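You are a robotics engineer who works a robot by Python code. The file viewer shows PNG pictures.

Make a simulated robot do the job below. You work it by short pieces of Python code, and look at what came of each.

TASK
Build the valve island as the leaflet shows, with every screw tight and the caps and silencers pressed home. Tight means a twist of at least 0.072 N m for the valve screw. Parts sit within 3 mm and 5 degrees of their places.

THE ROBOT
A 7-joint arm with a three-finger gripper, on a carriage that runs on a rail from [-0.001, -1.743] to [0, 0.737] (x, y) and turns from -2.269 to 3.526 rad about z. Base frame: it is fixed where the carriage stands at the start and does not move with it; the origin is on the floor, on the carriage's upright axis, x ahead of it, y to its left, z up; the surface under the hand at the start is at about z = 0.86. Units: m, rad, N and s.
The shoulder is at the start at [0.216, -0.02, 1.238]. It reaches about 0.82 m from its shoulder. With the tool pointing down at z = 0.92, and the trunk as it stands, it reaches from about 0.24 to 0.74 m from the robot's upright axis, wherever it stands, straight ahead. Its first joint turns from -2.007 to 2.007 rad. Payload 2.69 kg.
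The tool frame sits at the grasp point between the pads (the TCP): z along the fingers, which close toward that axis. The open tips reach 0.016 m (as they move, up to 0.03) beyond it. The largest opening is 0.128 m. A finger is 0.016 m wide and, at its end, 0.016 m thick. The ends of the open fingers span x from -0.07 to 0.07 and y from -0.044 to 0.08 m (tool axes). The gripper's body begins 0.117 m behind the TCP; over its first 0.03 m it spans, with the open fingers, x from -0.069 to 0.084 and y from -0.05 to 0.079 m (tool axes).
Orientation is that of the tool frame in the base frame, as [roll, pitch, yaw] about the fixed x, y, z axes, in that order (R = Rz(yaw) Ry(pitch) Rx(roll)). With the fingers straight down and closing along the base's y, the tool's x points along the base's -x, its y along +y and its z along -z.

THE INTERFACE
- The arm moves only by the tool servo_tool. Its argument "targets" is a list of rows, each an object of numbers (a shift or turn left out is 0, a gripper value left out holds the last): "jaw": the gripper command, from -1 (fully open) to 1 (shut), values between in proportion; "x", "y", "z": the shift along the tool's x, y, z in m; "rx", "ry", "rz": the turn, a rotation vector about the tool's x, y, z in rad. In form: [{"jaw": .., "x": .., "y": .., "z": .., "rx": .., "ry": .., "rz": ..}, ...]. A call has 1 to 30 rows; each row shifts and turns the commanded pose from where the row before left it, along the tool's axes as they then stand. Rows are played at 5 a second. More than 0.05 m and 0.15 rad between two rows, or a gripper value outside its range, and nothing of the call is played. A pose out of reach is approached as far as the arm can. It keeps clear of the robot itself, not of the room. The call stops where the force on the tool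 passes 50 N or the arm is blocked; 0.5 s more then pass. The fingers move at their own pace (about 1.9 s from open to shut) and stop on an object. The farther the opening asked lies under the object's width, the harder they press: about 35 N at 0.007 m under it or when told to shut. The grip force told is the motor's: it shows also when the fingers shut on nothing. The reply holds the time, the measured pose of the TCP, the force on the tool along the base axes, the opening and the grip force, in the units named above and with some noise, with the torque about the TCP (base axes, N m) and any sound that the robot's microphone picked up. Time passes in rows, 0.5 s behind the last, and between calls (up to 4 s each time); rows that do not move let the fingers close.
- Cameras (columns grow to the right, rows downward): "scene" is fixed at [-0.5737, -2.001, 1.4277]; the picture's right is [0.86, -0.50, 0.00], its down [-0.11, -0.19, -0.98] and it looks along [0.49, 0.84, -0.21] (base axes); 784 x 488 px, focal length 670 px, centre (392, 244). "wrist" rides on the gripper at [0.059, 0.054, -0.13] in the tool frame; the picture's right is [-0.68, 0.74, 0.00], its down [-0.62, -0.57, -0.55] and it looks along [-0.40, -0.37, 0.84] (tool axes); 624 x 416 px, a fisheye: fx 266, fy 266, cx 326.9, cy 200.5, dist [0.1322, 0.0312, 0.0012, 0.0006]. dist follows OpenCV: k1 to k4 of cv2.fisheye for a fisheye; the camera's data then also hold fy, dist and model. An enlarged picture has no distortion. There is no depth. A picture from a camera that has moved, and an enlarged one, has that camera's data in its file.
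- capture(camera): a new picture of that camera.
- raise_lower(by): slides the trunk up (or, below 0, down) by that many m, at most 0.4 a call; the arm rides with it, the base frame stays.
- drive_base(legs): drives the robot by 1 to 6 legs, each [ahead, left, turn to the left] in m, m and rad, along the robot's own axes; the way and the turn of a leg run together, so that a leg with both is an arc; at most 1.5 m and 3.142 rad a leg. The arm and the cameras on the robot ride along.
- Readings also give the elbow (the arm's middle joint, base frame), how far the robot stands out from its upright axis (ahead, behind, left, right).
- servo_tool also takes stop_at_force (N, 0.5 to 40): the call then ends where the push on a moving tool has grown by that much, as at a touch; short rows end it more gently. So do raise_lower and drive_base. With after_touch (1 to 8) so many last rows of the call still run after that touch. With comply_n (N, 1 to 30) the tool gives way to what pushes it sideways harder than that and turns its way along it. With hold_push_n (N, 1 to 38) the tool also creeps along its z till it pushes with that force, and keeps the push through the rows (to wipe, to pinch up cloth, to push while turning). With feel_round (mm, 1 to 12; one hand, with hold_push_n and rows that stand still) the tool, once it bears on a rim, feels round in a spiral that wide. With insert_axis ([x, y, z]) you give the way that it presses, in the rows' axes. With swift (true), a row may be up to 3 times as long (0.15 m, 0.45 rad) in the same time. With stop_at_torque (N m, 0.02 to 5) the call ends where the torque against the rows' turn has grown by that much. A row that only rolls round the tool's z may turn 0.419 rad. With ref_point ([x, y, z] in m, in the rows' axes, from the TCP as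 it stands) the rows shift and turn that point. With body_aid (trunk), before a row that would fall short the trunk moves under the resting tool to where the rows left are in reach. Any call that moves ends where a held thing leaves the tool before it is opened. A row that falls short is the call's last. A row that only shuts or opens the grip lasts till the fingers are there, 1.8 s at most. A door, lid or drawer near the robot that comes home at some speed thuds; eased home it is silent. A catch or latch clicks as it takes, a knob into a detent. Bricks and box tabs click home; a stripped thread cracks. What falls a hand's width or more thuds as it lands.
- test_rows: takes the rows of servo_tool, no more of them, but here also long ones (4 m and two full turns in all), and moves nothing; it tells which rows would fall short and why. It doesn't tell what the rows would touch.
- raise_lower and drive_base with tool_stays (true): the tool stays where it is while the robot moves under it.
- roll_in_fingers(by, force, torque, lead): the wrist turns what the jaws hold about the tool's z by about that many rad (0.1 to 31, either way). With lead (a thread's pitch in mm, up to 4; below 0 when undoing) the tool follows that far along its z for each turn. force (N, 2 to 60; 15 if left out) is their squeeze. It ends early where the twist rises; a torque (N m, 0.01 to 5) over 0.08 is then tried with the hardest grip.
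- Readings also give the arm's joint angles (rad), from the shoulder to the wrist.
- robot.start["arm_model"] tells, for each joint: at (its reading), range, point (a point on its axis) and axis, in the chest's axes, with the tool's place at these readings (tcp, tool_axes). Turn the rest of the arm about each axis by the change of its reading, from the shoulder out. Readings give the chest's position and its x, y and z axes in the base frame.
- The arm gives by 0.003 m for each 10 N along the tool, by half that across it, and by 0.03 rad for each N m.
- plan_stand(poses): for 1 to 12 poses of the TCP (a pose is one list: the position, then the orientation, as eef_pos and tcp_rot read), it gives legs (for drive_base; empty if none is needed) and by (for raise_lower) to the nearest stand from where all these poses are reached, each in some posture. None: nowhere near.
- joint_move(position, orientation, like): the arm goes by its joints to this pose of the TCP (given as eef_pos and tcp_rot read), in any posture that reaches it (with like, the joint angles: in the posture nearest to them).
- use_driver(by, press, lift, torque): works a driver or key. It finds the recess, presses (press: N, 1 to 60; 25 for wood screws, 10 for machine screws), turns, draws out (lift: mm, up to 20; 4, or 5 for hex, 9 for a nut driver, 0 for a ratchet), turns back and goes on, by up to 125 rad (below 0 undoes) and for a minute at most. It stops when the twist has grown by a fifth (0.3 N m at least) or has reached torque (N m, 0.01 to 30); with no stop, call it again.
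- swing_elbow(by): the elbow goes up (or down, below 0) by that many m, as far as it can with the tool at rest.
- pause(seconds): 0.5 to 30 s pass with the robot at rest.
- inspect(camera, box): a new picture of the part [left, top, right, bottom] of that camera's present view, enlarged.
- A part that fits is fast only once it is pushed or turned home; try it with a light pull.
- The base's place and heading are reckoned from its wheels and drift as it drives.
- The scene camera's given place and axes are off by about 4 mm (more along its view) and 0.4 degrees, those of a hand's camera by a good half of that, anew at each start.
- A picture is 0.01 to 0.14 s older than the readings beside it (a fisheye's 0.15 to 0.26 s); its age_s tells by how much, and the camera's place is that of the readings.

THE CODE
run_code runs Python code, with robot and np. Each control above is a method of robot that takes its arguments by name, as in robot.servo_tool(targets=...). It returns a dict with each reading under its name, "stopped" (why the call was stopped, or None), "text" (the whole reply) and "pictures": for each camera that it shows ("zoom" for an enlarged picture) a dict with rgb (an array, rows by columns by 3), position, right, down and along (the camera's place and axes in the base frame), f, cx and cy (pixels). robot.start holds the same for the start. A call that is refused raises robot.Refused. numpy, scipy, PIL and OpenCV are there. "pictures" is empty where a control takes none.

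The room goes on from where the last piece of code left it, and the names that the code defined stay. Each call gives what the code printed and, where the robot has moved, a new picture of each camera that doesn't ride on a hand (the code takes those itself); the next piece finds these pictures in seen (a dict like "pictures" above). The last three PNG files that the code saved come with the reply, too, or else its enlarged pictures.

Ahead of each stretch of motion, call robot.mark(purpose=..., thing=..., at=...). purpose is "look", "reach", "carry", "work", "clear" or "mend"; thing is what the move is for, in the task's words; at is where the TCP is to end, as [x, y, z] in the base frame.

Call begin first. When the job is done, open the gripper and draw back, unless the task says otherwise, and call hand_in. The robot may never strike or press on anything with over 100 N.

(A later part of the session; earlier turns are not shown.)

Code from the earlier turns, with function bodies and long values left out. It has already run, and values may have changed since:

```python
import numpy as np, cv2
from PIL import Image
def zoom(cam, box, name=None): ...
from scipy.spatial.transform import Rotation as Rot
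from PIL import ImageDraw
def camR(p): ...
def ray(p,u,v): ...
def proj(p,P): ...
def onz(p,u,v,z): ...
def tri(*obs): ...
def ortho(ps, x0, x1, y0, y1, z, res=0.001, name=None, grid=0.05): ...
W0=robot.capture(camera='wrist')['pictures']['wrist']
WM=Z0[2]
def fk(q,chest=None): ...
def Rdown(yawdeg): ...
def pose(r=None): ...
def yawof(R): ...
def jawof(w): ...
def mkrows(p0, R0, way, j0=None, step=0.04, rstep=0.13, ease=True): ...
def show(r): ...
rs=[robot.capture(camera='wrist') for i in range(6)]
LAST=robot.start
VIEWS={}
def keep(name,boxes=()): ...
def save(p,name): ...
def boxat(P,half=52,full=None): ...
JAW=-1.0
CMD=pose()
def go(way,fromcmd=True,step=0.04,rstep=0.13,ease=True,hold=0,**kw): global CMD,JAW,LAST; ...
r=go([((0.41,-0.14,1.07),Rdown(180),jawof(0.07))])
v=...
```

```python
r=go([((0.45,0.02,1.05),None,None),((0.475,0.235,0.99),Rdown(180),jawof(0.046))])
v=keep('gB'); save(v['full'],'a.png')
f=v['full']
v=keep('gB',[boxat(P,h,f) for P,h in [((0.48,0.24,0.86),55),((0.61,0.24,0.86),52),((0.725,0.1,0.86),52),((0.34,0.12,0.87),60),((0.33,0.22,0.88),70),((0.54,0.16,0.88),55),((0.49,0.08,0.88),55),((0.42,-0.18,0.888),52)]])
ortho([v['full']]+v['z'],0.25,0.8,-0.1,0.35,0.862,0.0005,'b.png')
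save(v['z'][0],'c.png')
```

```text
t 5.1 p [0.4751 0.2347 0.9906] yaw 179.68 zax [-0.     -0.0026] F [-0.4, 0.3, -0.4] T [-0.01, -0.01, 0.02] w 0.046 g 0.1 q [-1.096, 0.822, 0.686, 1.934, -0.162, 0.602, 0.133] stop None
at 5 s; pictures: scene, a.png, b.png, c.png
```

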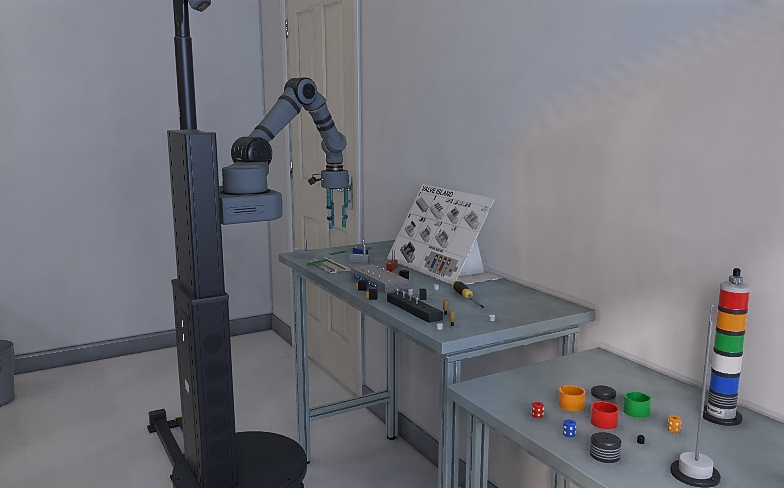

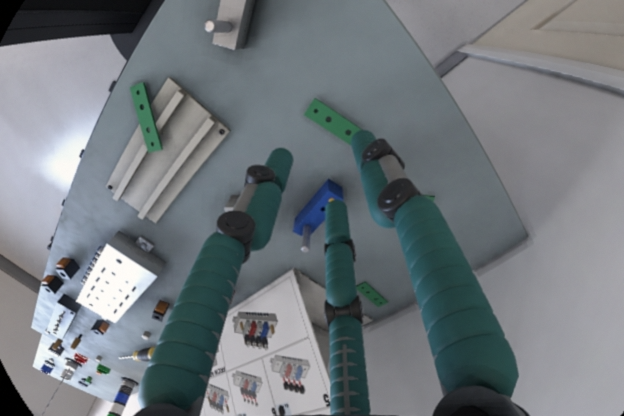

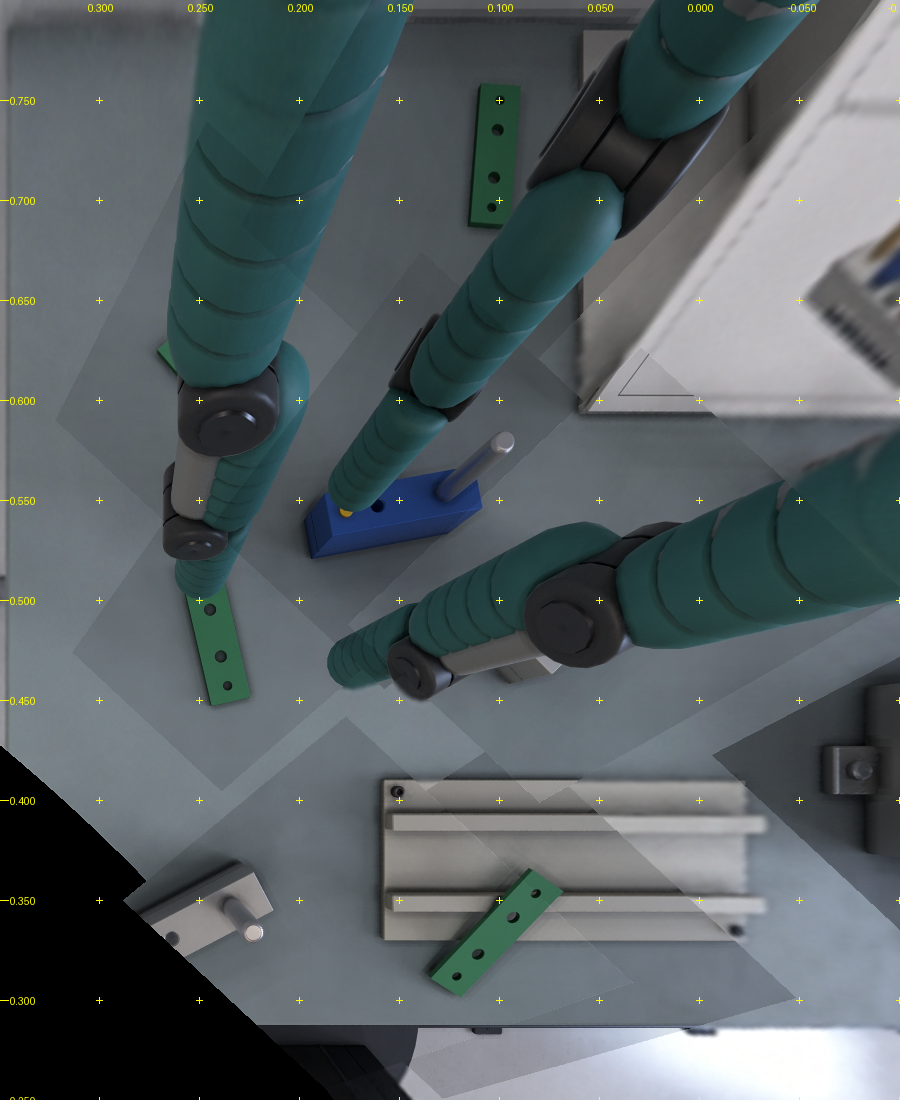

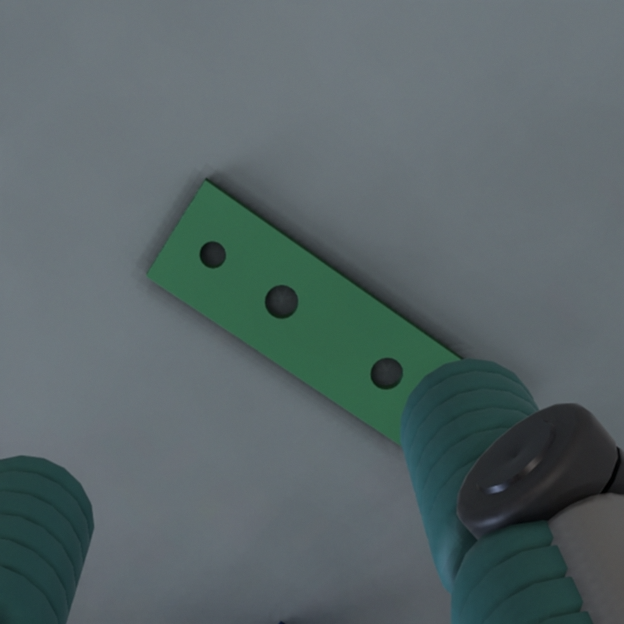

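```python
def grip_tcp(c,yaw,off,single=-30):
    a=np.radians(yaw-single); return np.array([c[0]-off*np.cos(a),c[1]-off*np.sin(a)])
xy=grip_tcp((0.4838,0.2418),252.6,0.006)
r=go([((*xy,0.925),Rdown(252.6),None)])
v=keep('gB2'); save(v['full'],'a.png')
f=v['full']
v=keep('gB2',[boxat(P,h,f) for P,h in [((0.484,0.242,0.86),62),((0.61,0.24,0.86),52),((0.725,0.1,0.86),52),((0.34,0.12,0.87),60),((0.54,0.16,0.88),55),((0.49,0.08,0.88),55)]])
ortho([v['full']]+v['z'],0.25,0.8,-0.1,0.35,0.862,0.0005,'b.png')
save(v['z'][0],'c.png')
```

```text
t 7.7 p [0.4819 0.2473 0.9255] yaw 252.57 zax [-0.0012  0.0014] F [0.3, 0.1, 0.0] T [0.02, 0.01, 0.04] w 0.046 g 0.0 q [-0.918, 0.56, 0.864, 1.951, -0.093, 0.379, -1.007] stop None
at 8 s; pictures: scene, a.png, b.png, c.png
```

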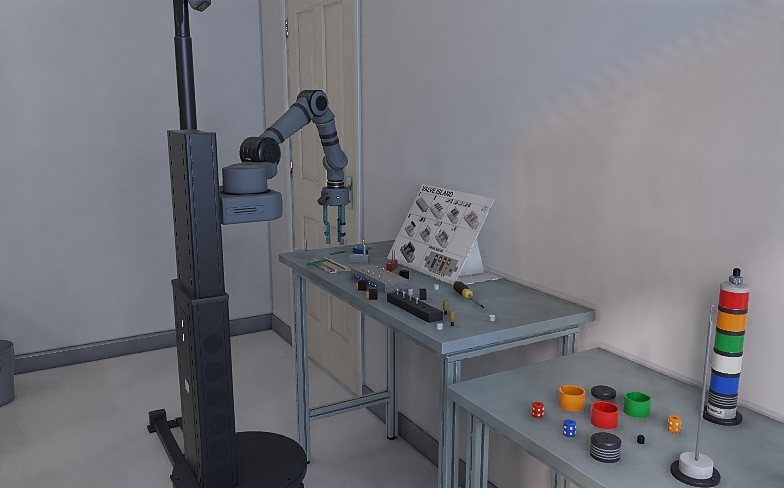

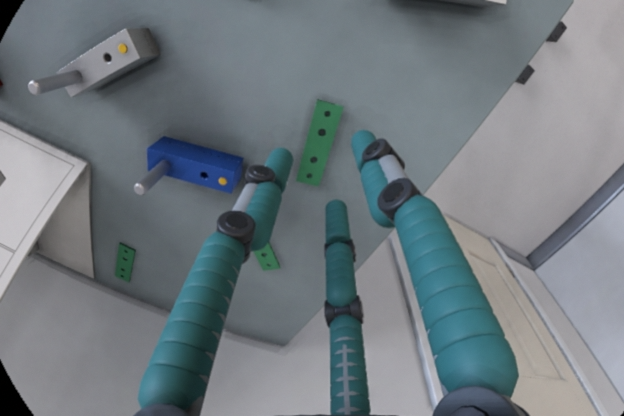

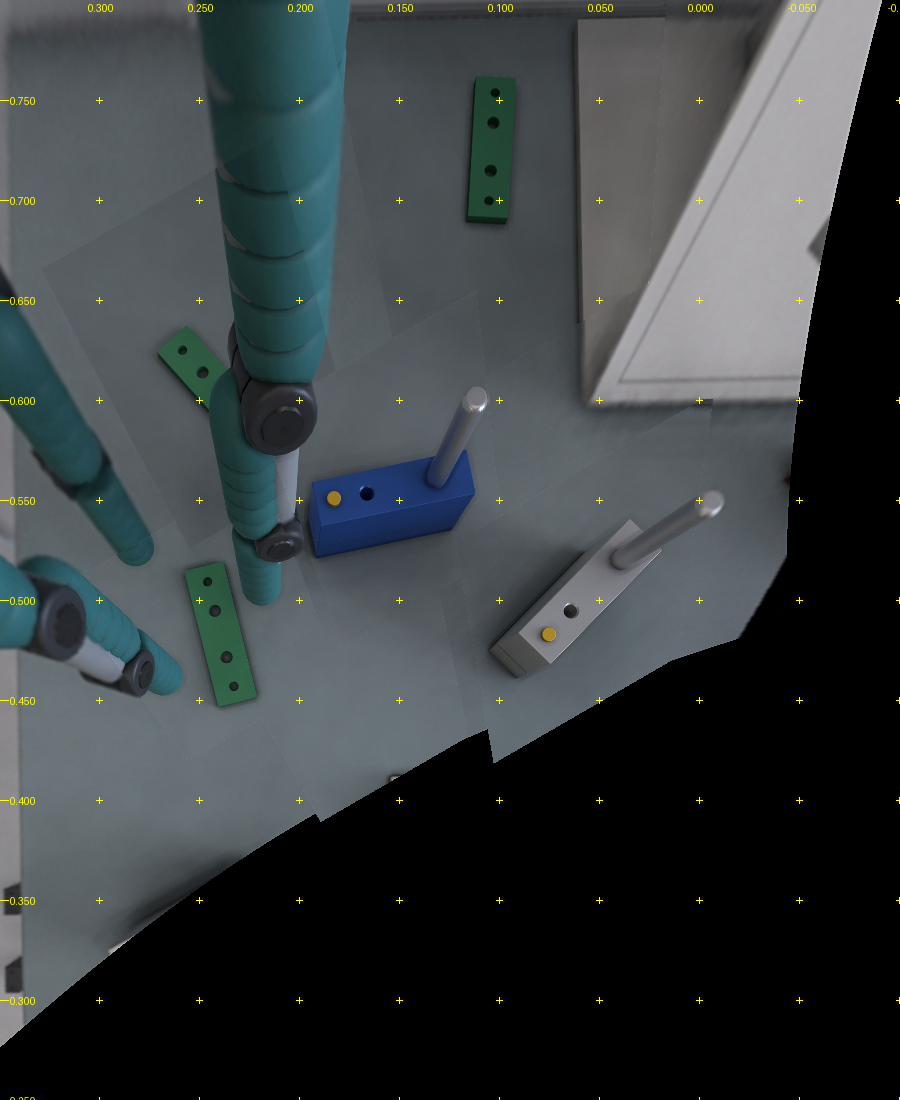

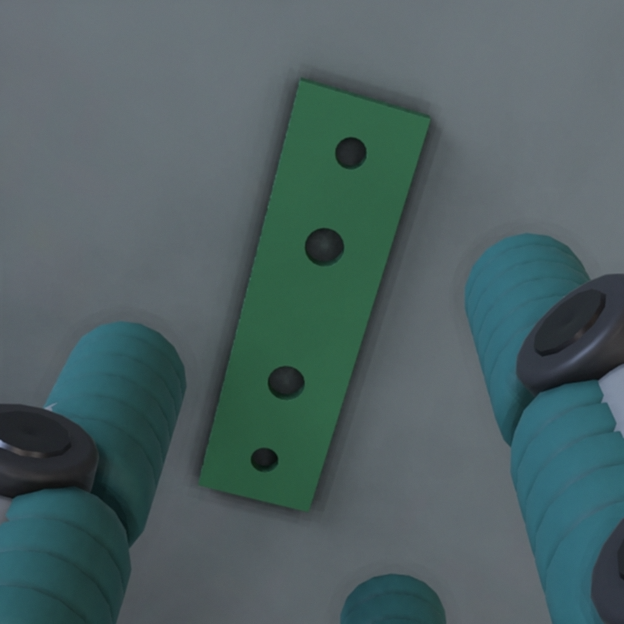

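```python
from scipy.optimize import least_squares
from scipy.ndimage import map_coordinates, gaussian_filter
HE=np.zeros(6)
def cor(p,he=None):
    he=HE if he is None else he
    R=camR(p); q=dict(p); q['position']=np.array(p['position'])+R@he[:3]
    R2=R@Rot.from_rotvec(he[3:]).as_matrix(); q['right'],q['down'],q['along']=R2.T
    return q
def bestpic(v,P,margin=25):
    best=None
    for p in v['z']:
        uv=proj(cor(p),np.array(P,float)); h,w=p['rgb'].shape[:2]
        if margin<uv[0]<w-margin and margin<uv[1]<h-margin and (best is None or p['f']>best['f']): best=p
    return best
def samp(p,P):
    uv=proj(p,P); im=p['rgb'].astype(float)
    return np.stack([map_coordinates(im[...,c],[uv[...,1],uv[...,0]],order=1,mode='nearest') for c in range(3)],-1)
def circ(p,P,rad,search=0.004,tol=0.0006,angs=None,chan=None,sign=0):
    # circle of radius rad in the level plane through P; p already corrected
    P=np.array(P,float); a=np.radians(np.arange(0,360,7.5) if angs is None else np.array(angs)); D=np.stack([np.cos(a),np.sin(a),0*a],1)
    def grad(I1,I0):
        d=I1-I0
        return np.linalg.norm(d,axis=-1) if chan is None else (d@np.array(chan,float))
    if search>0:
        g=np.arange(-search,search+1e-9,0.0002); G=np.stack(np.meshgrid(g,g,[0]),-1).reshape(-1,3)+P
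        e=0.00035
        s=np.sqrt(np.clip(grad(samp(p,G[:,None]+D*(rad+e)),samp(p,G[:,None]+D*(rad-e))),0,None)).mean(1); P=G[np.argmax(s)]
    r0=rad
    for it in range(3):
        rs=r0+np.linspace(-tol,tol,41); e=0.00012
        g=grad(samp(p,P+D[:,None]*(rs[None,:,None]+e)),samp(p,P+D[:,None]*(rs[None,:,None]-e)))
        g=gaussian_filter(g,(0,1.5)); rr=rs[np.argmax(g,1)]
        pts=P[:2]+D[:,:2]*rr[:,None]
        s=least_squares(lambda x:(np.linalg.norm(pts-x[:2]/1e3,axis=1)-x[2]/1e3)*1e3,np.r_[P[:2],r0]*1e3,loss='cauchy',f_scale=0.06)
        P=np.r_[s.x[:2]/1e3,P[2]]; r0=s.x[2]/1e3
    return P,r0,float(np.median(np.abs(s.fun)))
OBS=[]; PTS={}
def obs(vn,name,P,rad,**kw):
    p=bestpic(VIEWS[vn],P)
    if p is None: print(vn,name,'not in a zoom'); return
    c=cor(p); Q,r,e=circ(c,P,rad,**kw); uv=proj(c,Q)
    OBS[:]=[o for o in OBS if not(o[0]==vn and o[1]==name)]
    OBS.append((vn,name,{k:x for k,x in p.items() if k!='rgb'},uv)); PTS.setdefault(name,Q)
    print(vn,name,Q,'r %.2f e %.3f'%(r*1e3,e)); return Q
for vn,pts in {'gB':[(0.4575,0.236),(0.472,0.2395),(0.4955,0.2447)],'gB2':[(0.457,0.2328),(0.4715,0.2365),(0.495,0.242),(0.5095,0.246)]}.items():
    for i,xy in enumerate(pts): obs(vn,'gB%d'%i,(*xy,0.862),[0.00225,0.0029,0.0029,0.00225][i],search=0.002,chan=(-0.5,1,-0.5))
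for vn,pts in {'gB':[(0.6965,0.104),(0.7115,0.103),(0.7355,0.101),(0.750,0.0997)],'gB2':[(0.70,0.1053),(0.715,0.1043),(0.739,0.103),(0.754,0.102)],'m1':[(0.698,0.104),(0.713,0.103)]}.items():
    for i,xy in enumerate(pts): obs(vn,'gD%d'%i,(*xy,0.862),[0.00225,0.0029,0.0029,0.00225][i],search=0.003,chan=(-0.5,1,-0.5))
for vn,pts in {'gB2':[(0.625,0.2585),(0.614,0.2485)],'m1':[(0.627,0.258),(0.616,0.248),(0.597,0.233),(0.586,0.223)]}.items():
    for i,xy in enumerate(pts): obs(vn,'gC%d'%i,(*xy,0.862),[0.00225,0.0029,0.0029,0.00225][i],search=0.003,chan=(-0.5,1,-0.5))
for i,uv in enumerate([(364,387),(269,473),(181,551)]):
    obs('m1','port%d'%i,onz(VIEWS['m1']['z'][0],*uv,0.888),0.0025,search=0.001)
obs('m1','port3',onz(VIEWS['m1']['z'][1],278,405,0.888),0.0025,search=0.001)
obs('start','port0',onz(WM,406,297,0.888),0.0025,search=0.001);obs('start','port3',onz(WM,194,465,0.888),0.0025,search=0.001)
for vn,P in [('gB2',onz(VIEWS['gB2']['full'],*proj(VIEWS['gB2']['full'],np.array([0.551,0.183,0.862])),0.888)),('m1',onz(VIEWS['m1']['full'],*proj(VIEWS['m1']['full'],np.array([0.549,0.209,0.86])),0.888)),('start',onz(W0,*proj(W0,np.array([0.55,0.209,0.86])),0.888))]:
    obs(vn,'ybB',P,0.0035,search=0.002,chan=(-1,-0.5,1))
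for vn,P in [('gB2',onz(VIEWS['gB2']['full'],*proj(VIEWS['gB2']['full'],np.array([0.483,0.0755,0.862])),0.888)),('m1',onz(VIEWS['m1']['full'],*proj(VIEWS['m1']['full'],np.array([0.482,0.108,0.86])),0.888)),('start',onz(W0,*proj(W0,np.array([0.486,0.11,0.86])),0.888))]:
    obs(vn,'ybG',P,0.0035,search=0.002,chan=(-0.5,-0.5,1))
```

```text
gB gB0 [0.4574 0.2365 0.862 ] r 2.32 e 0.027
gB gB1 [0.472  0.2398 0.862 ] r 3.02 e 0.027
gB gB2 [0.4954 0.2452 0.862 ] r 3.02 e 0.023
gB2 gB0 [0.4571 0.2333 0.862 ] r 2.32 e 0.006
gB2 gB1 [0.4716 0.237  0.862 ] r 3.02 e 0.023
gB2 gB2 [0.4949 0.2428 0.862 ] r 3.01 e 0.027
gB2 gB3 [0.5094 0.2465 0.862 ] r 2.31 e 0.030
gB gD0 [0.6965 0.1044 0.862 ] r 2.24 e 0.055
gB gD1 [0.7115 0.1032 0.862 ] r 2.99 e 0.048
gB gD2 [0.7352 0.1014 0.862 ] r 2.92 e 0.064
gB gD3 [0.7501 0.1004 0.862 ] r 2.26 e 0.074
gB2 gD0 [0.6998 0.1057 0.862 ] r 2.27 e 0.061
gB2 gD1 [0.7148 0.1049 0.862 ] r 3.04 e 0.059
gB2 gD2 [0.7389 0.1035 0.862 ] r 2.96 e 0.079
gB2 gD3 [0.7537 0.1026 0.862 ] r 2.29 e 0.061
m1 gD0 [0.6979 0.1026 0.862 ] r 2.20 e 0.110
m1 gD1 [0.7128 0.1015 0.862 ] r 2.96 e 0.083
gB2 gC0 [0.6251 0.259  0.862 ] r 2.31 e 0.045
gB2 gC1 [0.6141 0.249  0.862 ] r 3.03 e 0.030
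m1 gC0 not in a zoom
m1 gC1 [0.6155 0.2478 0.862 ] r 2.92 e 0.084
m1 gC2 [0.5972 0.232  0.862 ] r 2.91 e 0.109
m1 gC3 [0.5858 0.2222 0.862 ] r 2.18 e 0.084
m1 port0 [ 0.4286 -0.1498  0.888 ] r 2.74 e 0.031
m1 port1 [ 0.4287 -0.186   0.888 ] r 2.76 e 0.030
m1 port2 [ 0.4287 -0.2223  0.888 ] r 2.76 e 0.027
m1 port3 [ 0.4287 -0.2585  0.888 ] r 2.76 e 0.029
start port0 [ 0.4277 -0.1508  0.888 ] r 2.70 e 0.030
start port3 [ 0.4274 -0.2591  0.888 ] r 2.73 e 0.031
gB2 ybB [0.5327 0.1864 0.888 ] r 3.02 e 0.016
m1 ybB [0.5328 0.185  0.888 ] r 3.32 e 0.156
start ybB [0.5314 0.1811 0.888 ] r 3.39 e 0.169
gB2 ybG [0.4737 0.0932 0.888 ] r 3.01 e 0.026
m1 ybG [0.4715 0.0925 0.888 ] r 3.06 e 0.077
start ybG [0.4702 0.0893 0.888 ] r 3.07 e 0.122
at 8 s; pictures: none, as the robot has not moved
```

```python
def BA(obsl=None,sv=(0.00015,0.0004),verbose=True,extra=None):
    global HE,VD
    O=OBS if obsl is None else obsl
    names=sorted(set(o[1] for o in O)); vns=sorted(set(o[0] for o in O))
    x0=np.r_[HE,np.concatenate([PTS[n] for n in names]),np.zeros(6*len(vns))]
    def unpack(x): return x[:6],dict(zip(names,x[6:6+3*len(names)].reshape(-1,3))),dict(zip(vns,x[6+3*len(names):].reshape(-1,6)))
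    def f(x):
        he,P,V=unpack(x); res=[]
        for vn,n,p,uv in O: res+=list((proj(cor(p,he+V[vn]),P[n])-uv)/p['f']/0.0004)
        res+=list(he[:3]/0.003)+list(he[3:]/0.005)
        for vn in vns: res+=list(V[vn][:3]/sv[0])+list(V[vn][3:]/sv[1])
        for n in names: res+=list((P[n]-PTS[n])/0.02)
        if extra: res+=list(extra(he,P))
        return np.array(res)
    s=least_squares(f,x0,loss='soft_l1',x_scale=0.001); HE,P,VD=unpack(s.x); PTS.update(P)
    C=np.linalg.inv(s.jac.T@s.jac); print('HE',HE*1e3,'sd',np.sqrt(np.diag(C)[:6])*1e3)
    if verbose:
        for n in names: print(n,P[n])
        for vn in vns: print(vn,VD[vn]*1e3)
        print([(o[0],o[1],round(float(np.linalg.norm(s.fun[2*i:2*i+2])),1)) for i,o in enumerate(O) if np.linalg.norm(s.fun[2*i:2*i+2])>1.5])
BA()
p=VIEWS['gB2']['z'][0]; P,R=pose(VIEWS['gB2']['r'])
print('mount',R.T@(np.array(p['position'])-P),'\n',R.T@camR(p))
def drawfing(p,P,R,w,ext,name):
    im=Image.fromarray(p['rgb']); d=ImageDraw.Draw(im); a=np.linspace(0,2*np.pi,60)
    for th in np.radians([90,-30,210]):
        for z in (ext,ext-0.02):
            Q=np.stack([(w/2+0.008)*np.cos(th)+0.008*np.cos(a),(w/2+0.008)*np.sin(th)+0.008*np.sin(a),z+0*a],1)
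            d.line([tuple(u) for u in proj(cor(p),P+Q@R.T)],fill=(255,0,0))
    im.save(name)
pz=zoom('wrist',[250,110,390,250])
drawfing(pz,P,R,0.046,0.03,'a.png')
SG=zoom('scene',[305,195,365,255],'b.png')
```

```text
HE [ -0.5364  -5.2837  -3.1976 -15.7297   3.0716  -1.4788] sd [0.2567 2.3155 3.4033 1.6619 1.0692 0.7843]
gB0 [0.4588 0.2343 0.845 ]
gB1 [0.4742 0.2382 0.8463]
gB2 [0.4986 0.2443 0.8483]
gB3 [0.508  0.2455 0.8611]
gC0 [0.6255 0.2585 0.8623]
gC1 [0.6152 0.2486 0.8614]
gC2 [0.5966 0.2323 0.8618]
gC3 [0.5852 0.2224 0.8618]
gD0 [0.6993 0.1041 0.8633]
gD1 [0.7145 0.1031 0.8634]
gD2 [0.7365 0.1025 0.8651]
gD3 [0.7514 0.1016 0.8653]
port0 [ 0.4282 -0.1492  0.8914]
port1 [ 0.4294 -0.1864  0.8883]
port2 [ 0.4295 -0.223   0.8885]
port3 [ 0.4286 -0.2573  0.8927]
ybB [0.5314 0.1848 0.8881]
ybG [0.4706 0.0921 0.8886]
gB [ 0.0125 -0.0953  0.035   0.7262  0.0194 -0.1174]
gB2 [-0.005   0.0391 -0.0696 -0.2017 -0.2649  0.627 ]
m1 [-0.076   0.0767  0.1526 -3.4311 -0.2015  0.027 ]
start [ 0.0643 -0.033  -0.1004  0.2256  4.1786 -0.3433]
[('gB', 'gD3', 1.8), ('gB2', 'ybB', 8.4), ('start', 'ybB', 1.5), ('m1', 'ybG', 1.8), ('start', 'ybG', 2.7)]
mount [ 0.0593  0.0539 -0.1315] 
 [[-0.6758 -0.6161 -0.4045]
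 [ 0.737  -0.5653 -0.3703]
 [-0.0005 -0.5485  0.8362]]
at 8 s; pictures: a.png, b.png
```

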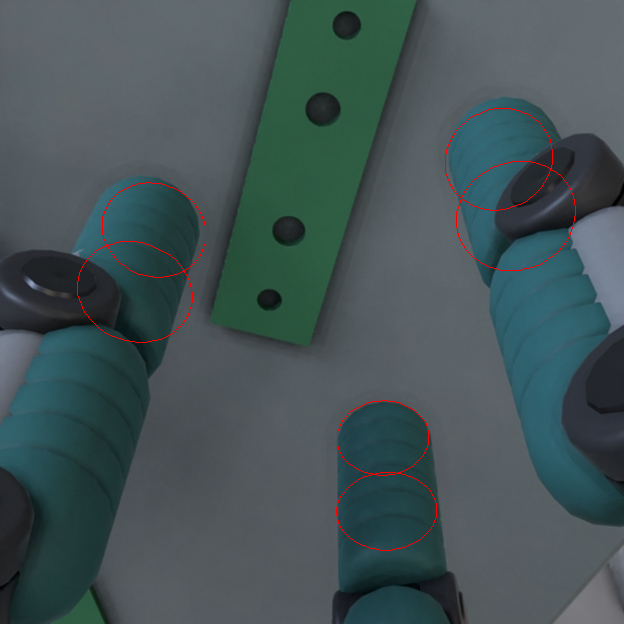

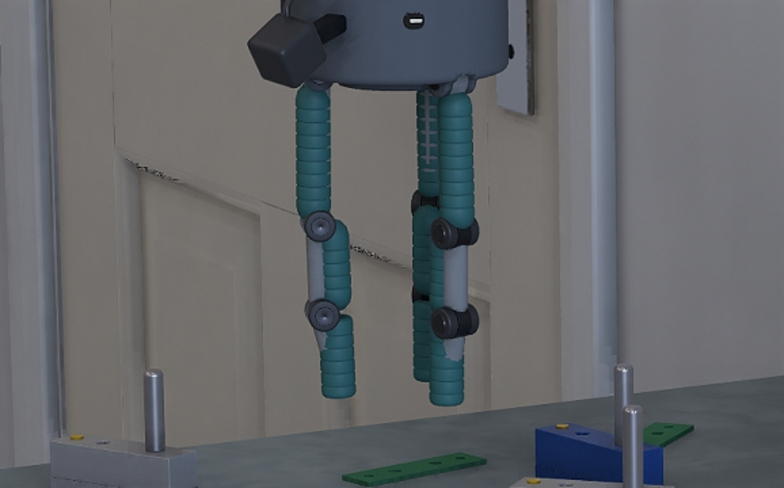

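```python
HE=np.zeros(6)
for p in [VIEWS['gB2']['z'][0],pz,zoom('wrist',[260,85,380,205])]:
    print(p['position'],p['along'],p['right'],p['age_s'])
    for xy,rad in zip([(0.457,0.2328),(0.4715,0.2365),(0.495,0.242),(0.5095,0.246)],[0.0023,0.003,0.003,0.0023]):
        print('   ',circ(p,(*xy,0.862),rad,search=0.002,chan=(-0.5,1,-0.5)))
for n,v in VIEWS.items():
    P,R=pose(v['r'])
    for p in [v['full']]+v['z'][-1:]:
        print(n,R.T@(np.array(p['position'])-P),(R.T@camR(p)).ravel(),p['age_s'])
    print('  fk',fk(v['r']['joint angles'],v['r']['chest position'])[0]-P,v['r']['chest position'],v['r']['chest axes'])
```

```text
[0.4129 0.2067 1.057 ] [ 0.4735  0.2762 -0.8364] [-0.5008  0.8656  0.0024] 0.182
    (array([0.4571, 0.2333, 0.862 ]), np.float64(0.0023156692984583884), 0.00777351842020952)
    (array([0.4716, 0.237 , 0.862 ]), np.float64(0.003018892820636603), 0.028175567758695168)
    (array([0.4949, 0.2428, 0.862 ]), np.float64(0.003010749103759039), 0.027106363396037704)
    (array([0.5094, 0.2465, 0.862 ]), np.float64(0.0023128463903905137), 0.031247041870135703)
[0.4129 0.2067 1.057 ] [ 0.4735  0.2762 -0.8364] [-0.5008  0.8656  0.0024] 0.182
    (array([0.4571, 0.2334, 0.862 ]), np.float64(0.002322391371593647), 0.026109952203165997)
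    (array([0.4716, 0.237 , 0.862 ]), np.float64(0.003012830793423748), 0.02835671509248132)
    (array([0.4949, 0.2429, 0.862 ]), np.float64(0.0030227760984637853), 0.025006733885036235)
    (array([0.5094, 0.2465, 0.862 ]), np.float64(0.002319577861890411), 0.030090843400270174)
[0.4129 0.2067 1.057 ] [ 0.4735  0.2762 -0.8364] [-0.5008  0.8656  0.0024] 0.182
    (array([0.4571, 0.2333, 0.862 ]), np.float64(0.0023193401129386147), 0.025302727478387042)
    (array([0.4716, 0.237 , 0.862 ]), np.float64(0.0030295425621345387), 0.022756667139807667)
    (array([0.4949, 0.2428, 0.862 ]), np.float64(0.0030245533689092197), 0.015009060701309937)
    (array([0.5094, 0.2465, 0.862 ]), np.float64(0.0023355355122507454), 0.02677944990349011)
start [ 0.0582  0.0531 -0.1299] [-0.6775 -0.6144 -0.4043  0.7355 -0.5664 -0.3718 -0.0005 -0.5493  0.8357] 0.177
start [ 0.0582  0.0531 -0.1299] [-0.6775 -0.6144 -0.4043  0.7355 -0.5664 -0.3718 -0.0005 -0.5493  0.8357] 0.177
  fk [-0.0011 -0.0022 -0.0003] [-0.0005, -0.0014, 1.2577] [[1.0, 0.0, 0.0], [0.0, 1.0, 0.0], [0.0, 0.0, 1.0]]
m1 [ 0.0584  0.053  -0.1307] [-0.6765 -0.6158 -0.404   0.7365 -0.5664 -0.3698 -0.0011 -0.5476  0.8367] 0.175
m1 [ 0.0584  0.053  -0.1307] [-0.6765 -0.6158 -0.404   0.7365 -0.5664 -0.3698 -0.0011 -0.5476  0.8367] 0.175
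  fk [-0.0005 -0.002   0.0003] [-0.0005, -0.0015, 1.2577] [[1.0, 0.0, 0.0], [0.0, 1.0, 0.0001], [0.0, -0.0001, 1.0]]
gB [ 0.0599  0.0547 -0.1305] [-0.6768 -0.614  -0.4061  0.7362 -0.5655 -0.3719 -0.0013 -0.5507  0.8347] 0.167
gB [ 0.0599  0.0547 -0.1305] [-0.6768 -0.614  -0.4061  0.7362 -0.5655 -0.3719 -0.0013 -0.5507  0.8347] 0.167
  fk [-0.0001  0.0001  0.0009] [-0.0001, -0.0002, 1.2561] [[1.0, 0.0, -0.0001], [0.0, 1.0, -0.0002], [0.0001, 0.0002, 1.0]]
gB2 [ 0.0593  0.0539 -0.1315] [-0.6758 -0.6161 -0.4045  0.737  -0.5653 -0.3703 -0.0005 -0.5485  0.8362] 0.182
gB2 [ 0.0593  0.0539 -0.1315] [-0.6758 -0.6161 -0.4045  0.737  -0.5653 -0.3703 -0.0005 -0.5485  0.8362] 0.182
  fk [ 0.0001 -0.0006  0.0009] [-0.0001, -0.0005, 1.2561] [[1.0, 0.0, -0.0001], [0.0, 1.0, 0.0001], [0.0001, -0.0001, 1.0]]
at 8 s; pictures: 082_zoom.png
```

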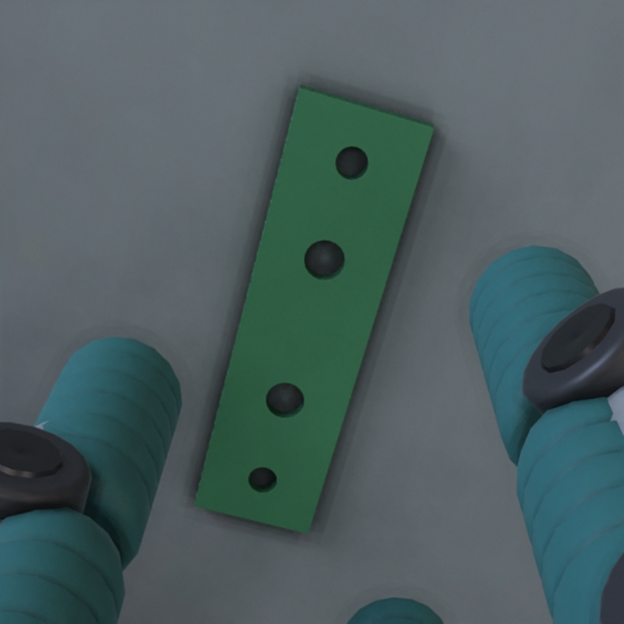

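```python
for k in range(2):
    r=robot.pause(seconds=0.5); LAST=r; show(r); P,R=pose(r)
    p=zoom('wrist',[260,85,380,205])
    print(p['position'],p['along'],p['right'],p['age_s'],'mount',R.T@(np.array(p['position'])-P),r['chest position'])
    for xy,rad in zip([(0.457,0.2328),(0.4715,0.2365),(0.495,0.242),(0.5095,0.246)],[0.0023,0.003,0.003,0.0023]):
        print('   ',circ(p,(*xy,0.862),rad,search=0.002,chan=(-0.5,1,-0.5))[0])
print(r['text'])
```

```text
t 8.2 p [0.4817 0.2473 0.9257] yaw 252.46 zax [-0.0015  0.0005] F [-0.2, 0.0, 0.4] T [0.0, -0.02, 0.01] w 0.046 g 0.0 q [-0.918, 0.56, 0.864, 1.951, -0.091, 0.379, -1.007] stop None
[0.4126 0.2069 1.0572] [ 0.4745  0.2751 -0.8362] [-0.4982  0.8671  0.0026] 0.191 mount [ 0.0594  0.0539 -0.1314] [-0.0002, -0.0004, 1.2561]
    [0.4572 0.2343 0.862 ]
    [0.4719 0.2377 0.862 ]
    [0.4955 0.2432 0.862 ]
    [0.5102 0.2465 0.862 ]
t 8.7 p [0.4817 0.2474 0.9258] yaw 252.46 zax [-0.0015  0.0005] F [-0.1, 0.0, 0.1] T [-0.04, -0.01, -0.01] w 0.046 g 0.1 q [-0.918, 0.56, 0.864, 1.951, -0.091, 0.379, -1.005] stop None
[0.4125 0.2069 1.0572] [ 0.4746  0.2749 -0.8361] [-0.498   0.8673  0.0025] 0.168 mount [ 0.0595  0.054  -0.1313] [-0.0002, -0.0004, 1.2561]
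    [0.4571 0.2342 0.862 ]
    [0.4719 0.2376 0.862 ]
    [0.4954 0.2431 0.862 ]
    [0.5101 0.2465 0.862 ]
clock: 8.7
eef_pos: [0.4817, 0.2474, 0.9258]
tcp_rot: [3.14, 0.0, -1.877]
wrist_force: [-0.1, 0.0, 0.1]
mean force: [0.27, -0.13, -0.13]
torque: [-0.04, -0.01, -0.01]
gripper_width: 0.046
grasp_force: 0.1
joint angles: [-0.918, 0.56, 0.864, 1.951, -0.091, 0.379, -1.005]
elbow: [0.3831, 0.2095, 1.4165]
trunk travel left (down, up): [-0.875, 0.115]
robot x, y, heading: [-0.0035, -0.0014, 0.002]
stands out: [0.545, 0.219, 0.947, 1.953]
chest position: [-0.0002, -0.0004, 1.2561]
chest axes: [[1.0, 0.0, 0.0], [0.0, 1.0, 0.0], [0.0, 0.0, 1.0]]
at 9 s; pictures: scene, 084_zoom.png, 086_zoom.png
```

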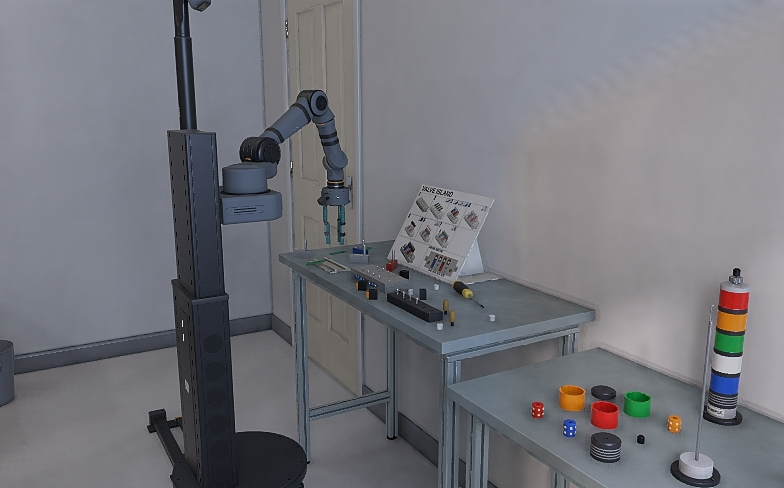

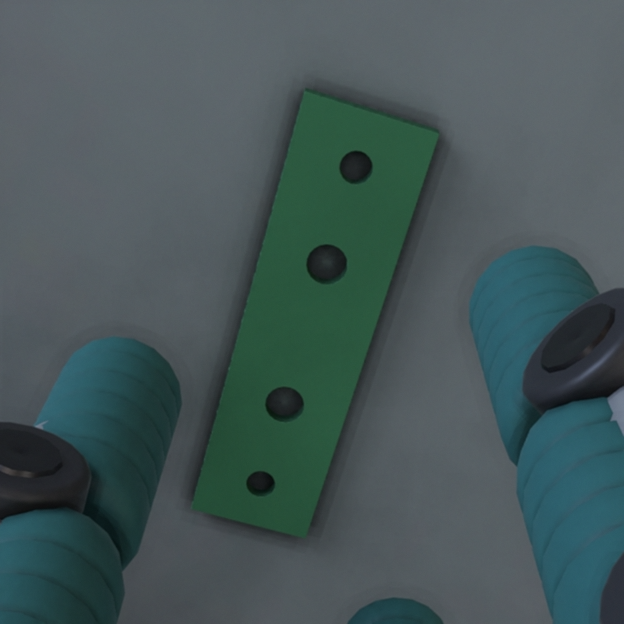

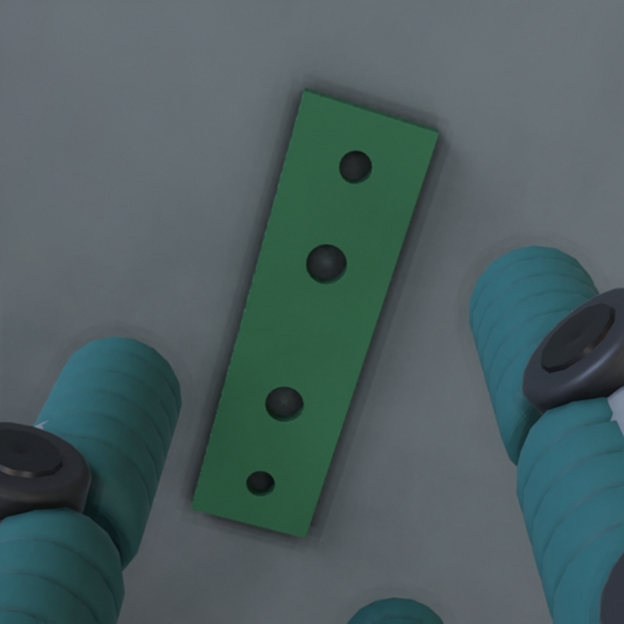

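```python
f=robot.capture(camera='wrist')['pictures']['wrist']
v=keep('gB2',[boxat(P,h,f) for P,h in [((0.484,0.242,0.86),62),((0.61,0.24,0.86),52),((0.725,0.1,0.86),52),((0.54,0.16,0.88),55),((0.49,0.08,0.88),55)]]+[[250,110,390,250]])
old=[o for o in OBS if o[0]=='gB2']
INIT={'gB0':(0.457,0.234,0.862),'gB1':(0.472,0.2377,0.862),'gB2':(0.4955,0.243,0.862),'gB3':(0.510,0.2465,0.862),'gC0':(0.625,0.257,0.862),'gC1':(0.614,0.247,0.862)}
for i in range(4): INIT['gD%d'%i]=([0.697,0.712,0.736,0.751][i],[0.104,0.103,0.102,0.101][i],0.862)
PTS.update({k:np.array(x) for k,x in INIT.items()})
for n,P in INIT.items(): obs('gB2',n,P,0.003 if n[2] in '12' else 0.0023,search=0.004,chan=(-0.5,1,-0.5))
obs('gB2','ybB',(0.5325,0.185,0.888),0.003,search=0.003,chan=(-1,-0.5,1)); obs('gB2','ybG',(0.472,0.092,0.888),0.003,search=0.003,chan=(-0.5,-0.5,1))
M0=np.array([0.059,0.054,-0.130]); U,_,Vt=np.linalg.svd(np.mean([pose(x['r'])[1].T@camR(x['full']) for x in VIEWS.values()],0)); RM=U@Vt
print(RM)
def toolpic(p):
    q=dict(p); q['position']=M0; q['right'],q['down'],q['along']=RM.T; return q
def campose(p):
    R=camR(p)@RM.T; return np.array(p['position'])-R@M0,R
def teal(p):
    im=cv2.GaussianBlur(p['rgb'],(0,0),0.8).astype(float); return (np.minimum(im[...,1],im[...,2]*1.15)-im[...,0])/(im[...,1]+8)
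def silh(pt,w,ext,th,rad=0.008,fil=0.002,dr=0):
    c=(w/2+0.008+dr)*np.array([np.cos(th),np.sin(th)]); a=np.linspace(0,2*np.pi,72,endpoint=False); L=[]
    for z,rr in [(ext-0.03,rad)]+[(ext-fil+fil*np.sin(b),rad-fil+fil*np.cos(b)) for b in np.linspace(0,np.pi/2,5)]:
        L.append(np.stack([c[0]+rr*np.cos(a),c[1]+rr*np.sin(a),z+0*a],1))
    return cv2.convexHull(proj(pt,np.concatenate(L)).astype(np.float32))
FS=[]
ims=[]
for vn,w,ext in [('start',0.1282,0.016),('m1',0.07,0.029),('gB2',0.046,0.03)]:
    for p in VIEWS[vn]['z']:
        T=teal(p); m=(T>0.3).astype(np.uint8); cs,_=cv2.findContours(cv2.resize(T,None,fx=3,fy=3,interpolation=cv2.INTER_LINEAR).__gt__(0.3).astype(np.uint8),cv2.RETR_EXTERNAL,cv2.CHAIN_APPROX_NONE)
        if not cs: continue
        pts=(np.concatenate(cs)[:,0][::12]+0.5)/3-0.5; pt=toolpic(p); h,wd=T.shape
        pts=pts[(pts>4).all(1)&(pts[:,0]<wd-4)&(pts[:,1]<h-4)]
        for k,th in enumerate(np.radians([90,-30,210])):
            H=silh(pt,w,ext,th); tip=proj(pt,np.r_[(w/2+0.008)*np.array([np.cos(th),np.sin(th)]),ext]); sc=p['f']/0.16
            if not(0<tip[0]<wd and 0<tip[1]<h): continue
            d=np.array([cv2.pointPolygonTest(H,(float(a),float(b)),True) for a,b in pts])
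            sel=pts[(np.abs(d)<0.003*sc)&(np.linalg.norm(pts-tip,axis=1)<0.0125*sc)]
            if len(sel)>30: FS.append((vn,w,k,{kk:x for kk,x in pt.items() if kk!='rgb'},sel)); print(vn,k,len(sel))
def polyd(H,pts):
    A=H[:,0].astype(float);B=np.roll(A,-1,0);E=B-A;Ln=np.linalg.norm(E,axis=1);ok=Ln>1e-3;N=np.stack([E[:,1],-E[:,0]],1)[ok]/Ln[ok,None];A=A[ok]
    if ((A.mean(0)-A)*N).sum(1).mean()>0:N=-N
    return ((pts[:,None]-A[None])*N[None]).sum(-1).max(1)
def fres(x):
    he=x[:6]/1e3; ext={'start':0.016+x[6]/1e3,'m1':0.029+x[7]/1e3,'gB2':0.03+x[8]/1e3}; res=[]
    for vn,w,k,pt,sel in FS:
        res+=list(polyd(silh(cor(pt,he),w,ext[vn],np.radians([90,-30,210])[k],0.008+x[9]/1e3,0.002,x[10]/1e3),sel)/pt['f']*160/0.1/np.sqrt(len(sel)/8))
    return np.r_[res,x[:3]/2.5,x[3:6]/4.5,x[6:9]/0.7,x[9]/0.3,x[10]/0.5]
s=least_squares(fres,np.zeros(11),loss='soft_l1',diff_step=None,jac=lambda x:np.stack([(fres(x+0.05*e)-fres(x-0.05*e))/0.1 for e in np.eye(11)],1))
print(s.x,np.sqrt(np.diag(np.linalg.inv(s.jac.T@s.jac))),np.median(np.abs(s.fun)))
HEF=s.x[:6]/1e3; HE=HEF.copy()
drawfing(toolpic(v['z'][-1]),np.zeros(3),np.eye(3),0.046,0.03+s.x[8]/1e3,'a.png')
```

```text
gB2 gB0 [0.4571 0.2343 0.862 ] r 2.35 e 0.005
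gB2 gB1 [0.4719 0.2376 0.862 ] r 3.05 e 0.028
gB2 gB2 [0.4954 0.2431 0.862 ] r 3.05 e 0.029
gB2 gB3 [0.5101 0.2465 0.862 ] r 2.34 e 0.030
gB2 gC0 [0.627  0.2569 0.862 ] r 2.34 e 0.032
gB2 gC1 [0.6156 0.247  0.862 ] r 3.03 e 0.035
gB2 gD0 [0.6993 0.1008 0.862 ] r 2.35 e 0.078
gB2 gD1 [0.7144 0.0998 0.862 ] r 3.02 e 0.083
gB2 gD2 [0.7385 0.098  0.862 ] r 3.01 e 0.065
gB2 gD3 [0.7536 0.0968 0.862 ] r 2.34 e 0.076
gB2 ybB [0.5326 0.1854 0.888 ] r 3.04 e 0.030
gB2 ybG [0.4713 0.0925 0.888 ] r 3.04 e 0.032
[[-0.6769 -0.6147 -0.4049]
 [ 0.7361 -0.5661 -0.3711]
 [-0.0011 -0.5492  0.8357]]
start 0 51
start 0 91
start 1 50
start 0 42
m1 0 65
m1 1 57
m1 1 93
m1 2 114
gB2 0 63
gB2 1 76
gB2 2 35
gB2 0 56
gB2 1 66
gB2 2 61
[ 0.3114 -0.4427 -0.5562  2.7707 -1.2596 -1.0042 -0.3239 -0.0987  0.4795 -0.3381  0.2296] [0.3409 0.4198 0.4065 2.0166 1.8928 0.7243 0.4657 0.4607 0.4653 0.0173 0.044 ] 0.2659051971090023
at 9 s; pictures: a.png
```

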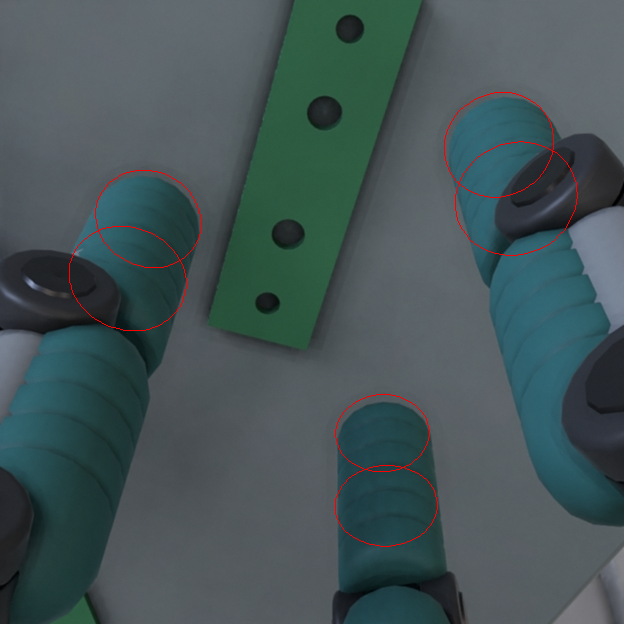

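```python
CF=np.linalg.inv(s.jac.T@s.jac)[:6,:6]/1e6; LF=np.linalg.cholesky(np.linalg.inv(CF)).T
LOOSE={'m1','gB'}
def BA(obsl=None,verbose=True,extra=None,sv=(0.0005,0.001)):
    global HE,VD
    O=OBS if obsl is None else obsl
    names=sorted(set(o[1] for o in O)); vns=sorted(set(o[0] for o in O))
    x0=np.r_[HE,np.concatenate([PTS[n] for n in names]),np.zeros(6*len(vns))]
    def unpack(x): return x[:6],dict(zip(names,x[6:6+3*len(names)].reshape(-1,3))),dict(zip(vns,x[6+3*len(names):].reshape(-1,6)))
    Rc=[camR(o[2]) for o in O]
    def f(x):
        he,P,V=unpack(x); res=[]; dR={vn:Rot.from_rotvec((he+V[vn])[3:]).as_matrix() for vn in vns}
        for (vn,n,p,uv),R in zip(O,Rc):
            Q=(P[n]-p['position']-R@(he+V[vn])[:3])@(R@dR[vn])
            res+=[(Q[0]/Q[2]-(uv[0]-p['cx'])/p['f'])/0.0005,(Q[1]/Q[2]-(uv[1]-p['cy'])/p['f'])/0.0005]
        res+=list(LF@(he-HEF))
        for vn in vns:
            k=4 if vn in LOOSE else 1
            res+=list(V[vn][:3]/sv[0]/k)+list(V[vn][3:]/sv[1]/k)
        for n in names: res+=list((P[n]-PTS[n])/0.02)
        for g in ['gB','gD']:
            for i,j,L in [(0,3,0.054),(0,1,0.015),(2,3,0.015)]:
                if g+str(i) in P and g+str(j) in P: res+=[(P[g+str(i)][2]-P[g+str(j)][2])/0.0001]
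        for i in range(3):
            if 'port%d'%i in P and 'port%d'%(i+1) in P: res+=[(P['port%d'%i][2]-P['port%d'%(i+1)][2])/0.0001]
        if extra: res+=list(extra(he,P))
        return np.array(res)
    s=least_squares(f,x0,loss='soft_l1',x_scale=0.001); HE,P,VD=unpack(s.x); PTS.update(P)
    C=np.linalg.inv(s.jac.T@s.jac); print('HE',HE*1e3,'sd',np.sqrt(np.diag(C)[:6])*1e3)
    if verbose:
        for n in names: print(n,P[n])
        for vn in vns: print(vn,VD[vn]*1e3)
        print([(o[0],o[1],round(float(np.linalg.norm(s.fun[2*i:2*i+2])),1)) for i,o in enumerate(O) if np.linalg.norm(s.fun[2*i:2*i+2])>1.5])
BA()
print(np.linalg.norm(PTS['gB0']-PTS['gB3']),np.linalg.norm(PTS['gD0']-PTS['gD3']),np.linalg.norm(PTS['port0']-PTS['port3']))
```

```text
HE [-0.2358 -0.8434 -0.5948  0.2668  1.7584  0.2836] sd [0.2525 0.3991 0.4044 1.8756 1.396  0.6535]
gB0 [0.4562 0.2341 0.8616]
gB1 [0.4709 0.2375 0.8616]
gB2 [0.4945 0.2429 0.8616]
gB3 [0.5092 0.2463 0.8616]
gC0 [0.6253 0.2565 0.8623]
gC1 [0.6145 0.2468 0.8618]
gC2 [0.5967 0.2316 0.8612]
gC3 [0.5853 0.2218 0.8612]
gD0 [0.6964 0.1014 0.8626]
gD1 [0.7114 0.1003 0.8626]
gD2 [0.7353 0.0985 0.8626]
gD3 [0.7502 0.0974 0.8626]
port0 [ 0.4266 -0.1498  0.8901]
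port1 [ 0.4267 -0.1857  0.8901]
port2 [ 0.4267 -0.2218  0.8901]
port3 [ 0.4266 -0.2578  0.8901]
ybB [0.5323 0.185  0.8867]
ybG [0.4705 0.092  0.8874]
gB [-2.198   1.4068 -0.5629 -2.0045 -1.9552 -0.4894]
gB2 [ 0.0864 -0.0405  0.1528 -0.0111  0.2775  0.5447]
m1 [-1.2106 -0.9573  0.1469 -3.5106 -1.8523  1.3447]
start [ 0.1018  0.1232 -0.0604 -0.2042  0.3693 -0.1338]
[]
0.054431422975830014 0.05398544243837009 0.10803269794713037
at 9 s; pictures: none, as the robot has not moved
```

```python
c=(PTS['gB0']+PTS['gB3'])/2; d=PTS['gB3']-PTS['gB0']; ang=np.degrees(np.arctan2(d[1],d[0])); print(c,ang)
yaw=240+ang; xy=grip_tcp(c,yaw,0.006)
robot.mark(purpose='reach',thing='gasket',at=[*xy,0.89])
r=go([((*xy,0.894),Rdown(yaw),jawof(0.042))],step=0.02)
r=go([((*xy,0.887),None,None)],step=0.0007,ease=False,stop_at_force=2.5)
print(r['text'])
p=zoom('wrist',[250,100,390,240],'a.png'); print(campose(p)[0])
zoom('scene',[315,225,355,260],'b.png');
```

```text
[0.4827 0.2402 0.8616] 13.02239878799937
t 10.0 p [0.483  0.2454 0.8942] yaw 252.86 zax [-0.0034  0.0011] F [-0.1, -0.2, -0.2] T [0.05, 0.01, 0.0] w 0.0422 g 0.1 q [-0.983, 0.653, 0.984, 1.887, -0.073, 0.314, -1.03] stop None
t 12.5 p [0.4821 0.2458 0.89  ] yaw 252.86 zax [-0.0015  0.0005] F [0.1, -0.2, -0.9] T [-0.01, -0.02, 0.01] w 0.0422 g 0.2 q [-0.983, 0.653, 0.998, 1.885, -0.072, 0.302, -1.025] stop stopped in row 10: the force on the tool changed by as much as was asked; the commanded pose now lies on the row's line, as far along as the tool got
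clock: 12.5
eef_pos: [0.4821, 0.2458, 0.89]
tcp_rot: [3.14, 0.0, -1.87]
wrist_force: [0.1, -0.2, -0.9]
torque: [-0.01, -0.02, 0.01]
gripper_width: 0.0422
grasp_force: 0.2
joint angles: [-0.983, 0.653, 0.998, 1.885, -0.072, 0.302, -1.025]
elbow: [0.3948, 0.214, 1.3875]
joints allow a turn about the tool's z of: [4.189, -2.269]
trunk travel left (down, up): [-0.877, 0.113]
robot x, y, heading: [-0.0035, -0.0014, 0.002]
stands out: [0.544, 0.219, 0.947, 1.953]
chest position: [-0.0, -0.001, 1.2612]
chest axes: [[1.0, 0.0, 0.0001], [0.0, 1.0, 0.0], [-0.0001, 0.0, 1.0]]
stopped in row 10: the force on the tool changed by as much as was asked; the commanded pose now lies on the row's line, as far along as the tool got
[0.4825 0.2448 0.8912]
at 12 s; pictures: scene, a.png, b.png
```

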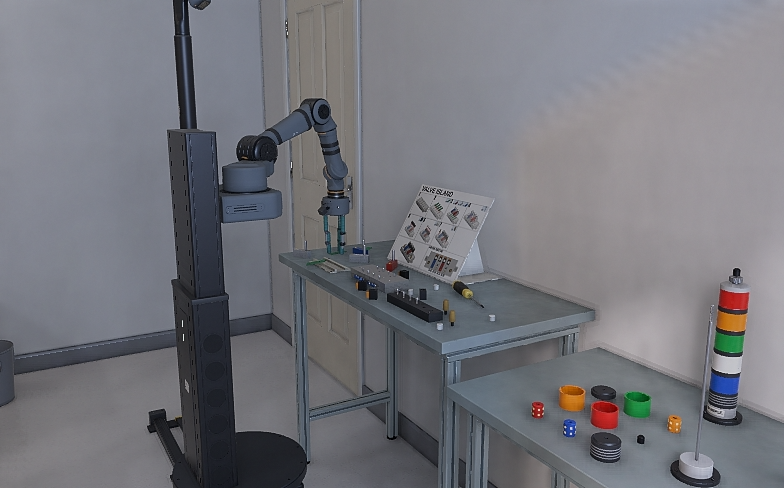

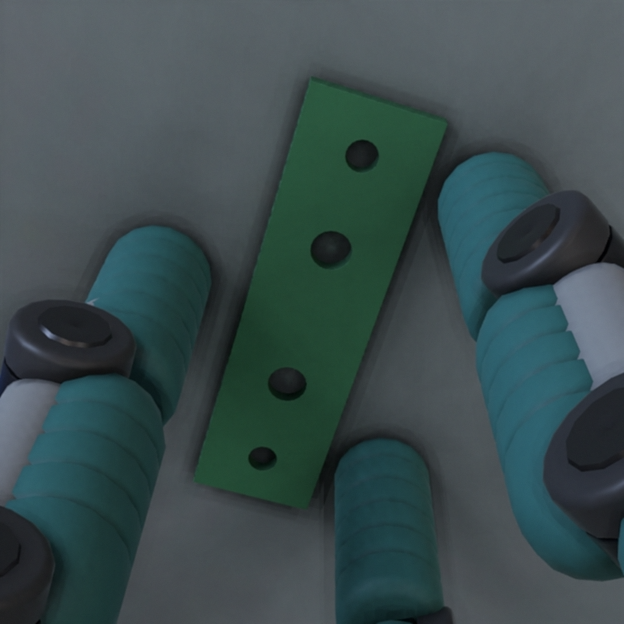

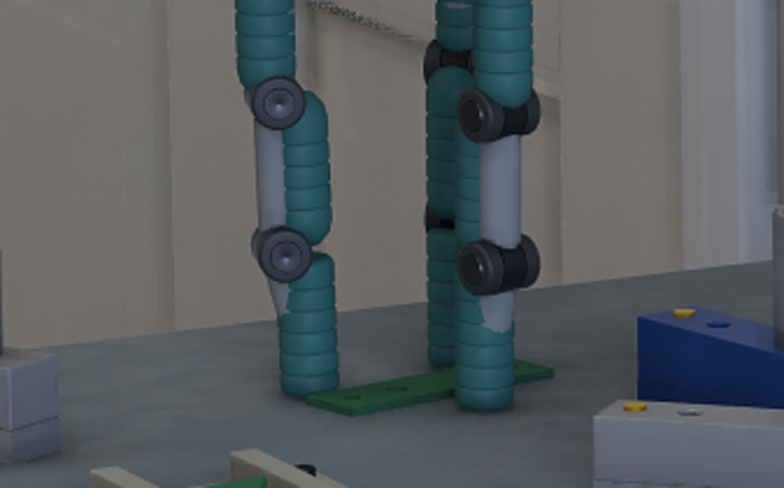

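```python
CMD=(np.r_[xy,0.890],Rdown(yaw))
r=go([((*xy,0.8892),None,jawof(0.027))],step=0.0003,ease=False,hold=3)
p=zoom('wrist',[250,100,390,240],'a.png'); print(campose(p)[0])
zoom('scene',[315,225,355,260],'b.png');
```

```text
t 14.2 p [0.4821 0.2457 0.8896] yaw 252.86 zax [ 0.0006 -0.0002] F [0.1, -0.2, 2.6] T [0.01, 0.01, 0.01] w 0.0311 g 20.3 q [-0.984, 0.654, 1.0, 1.885, -0.077, 0.298, -1.016] stop None
[0.4819 0.2455 0.8907]
at 14 s; pictures: scene, a.png, b.png
```

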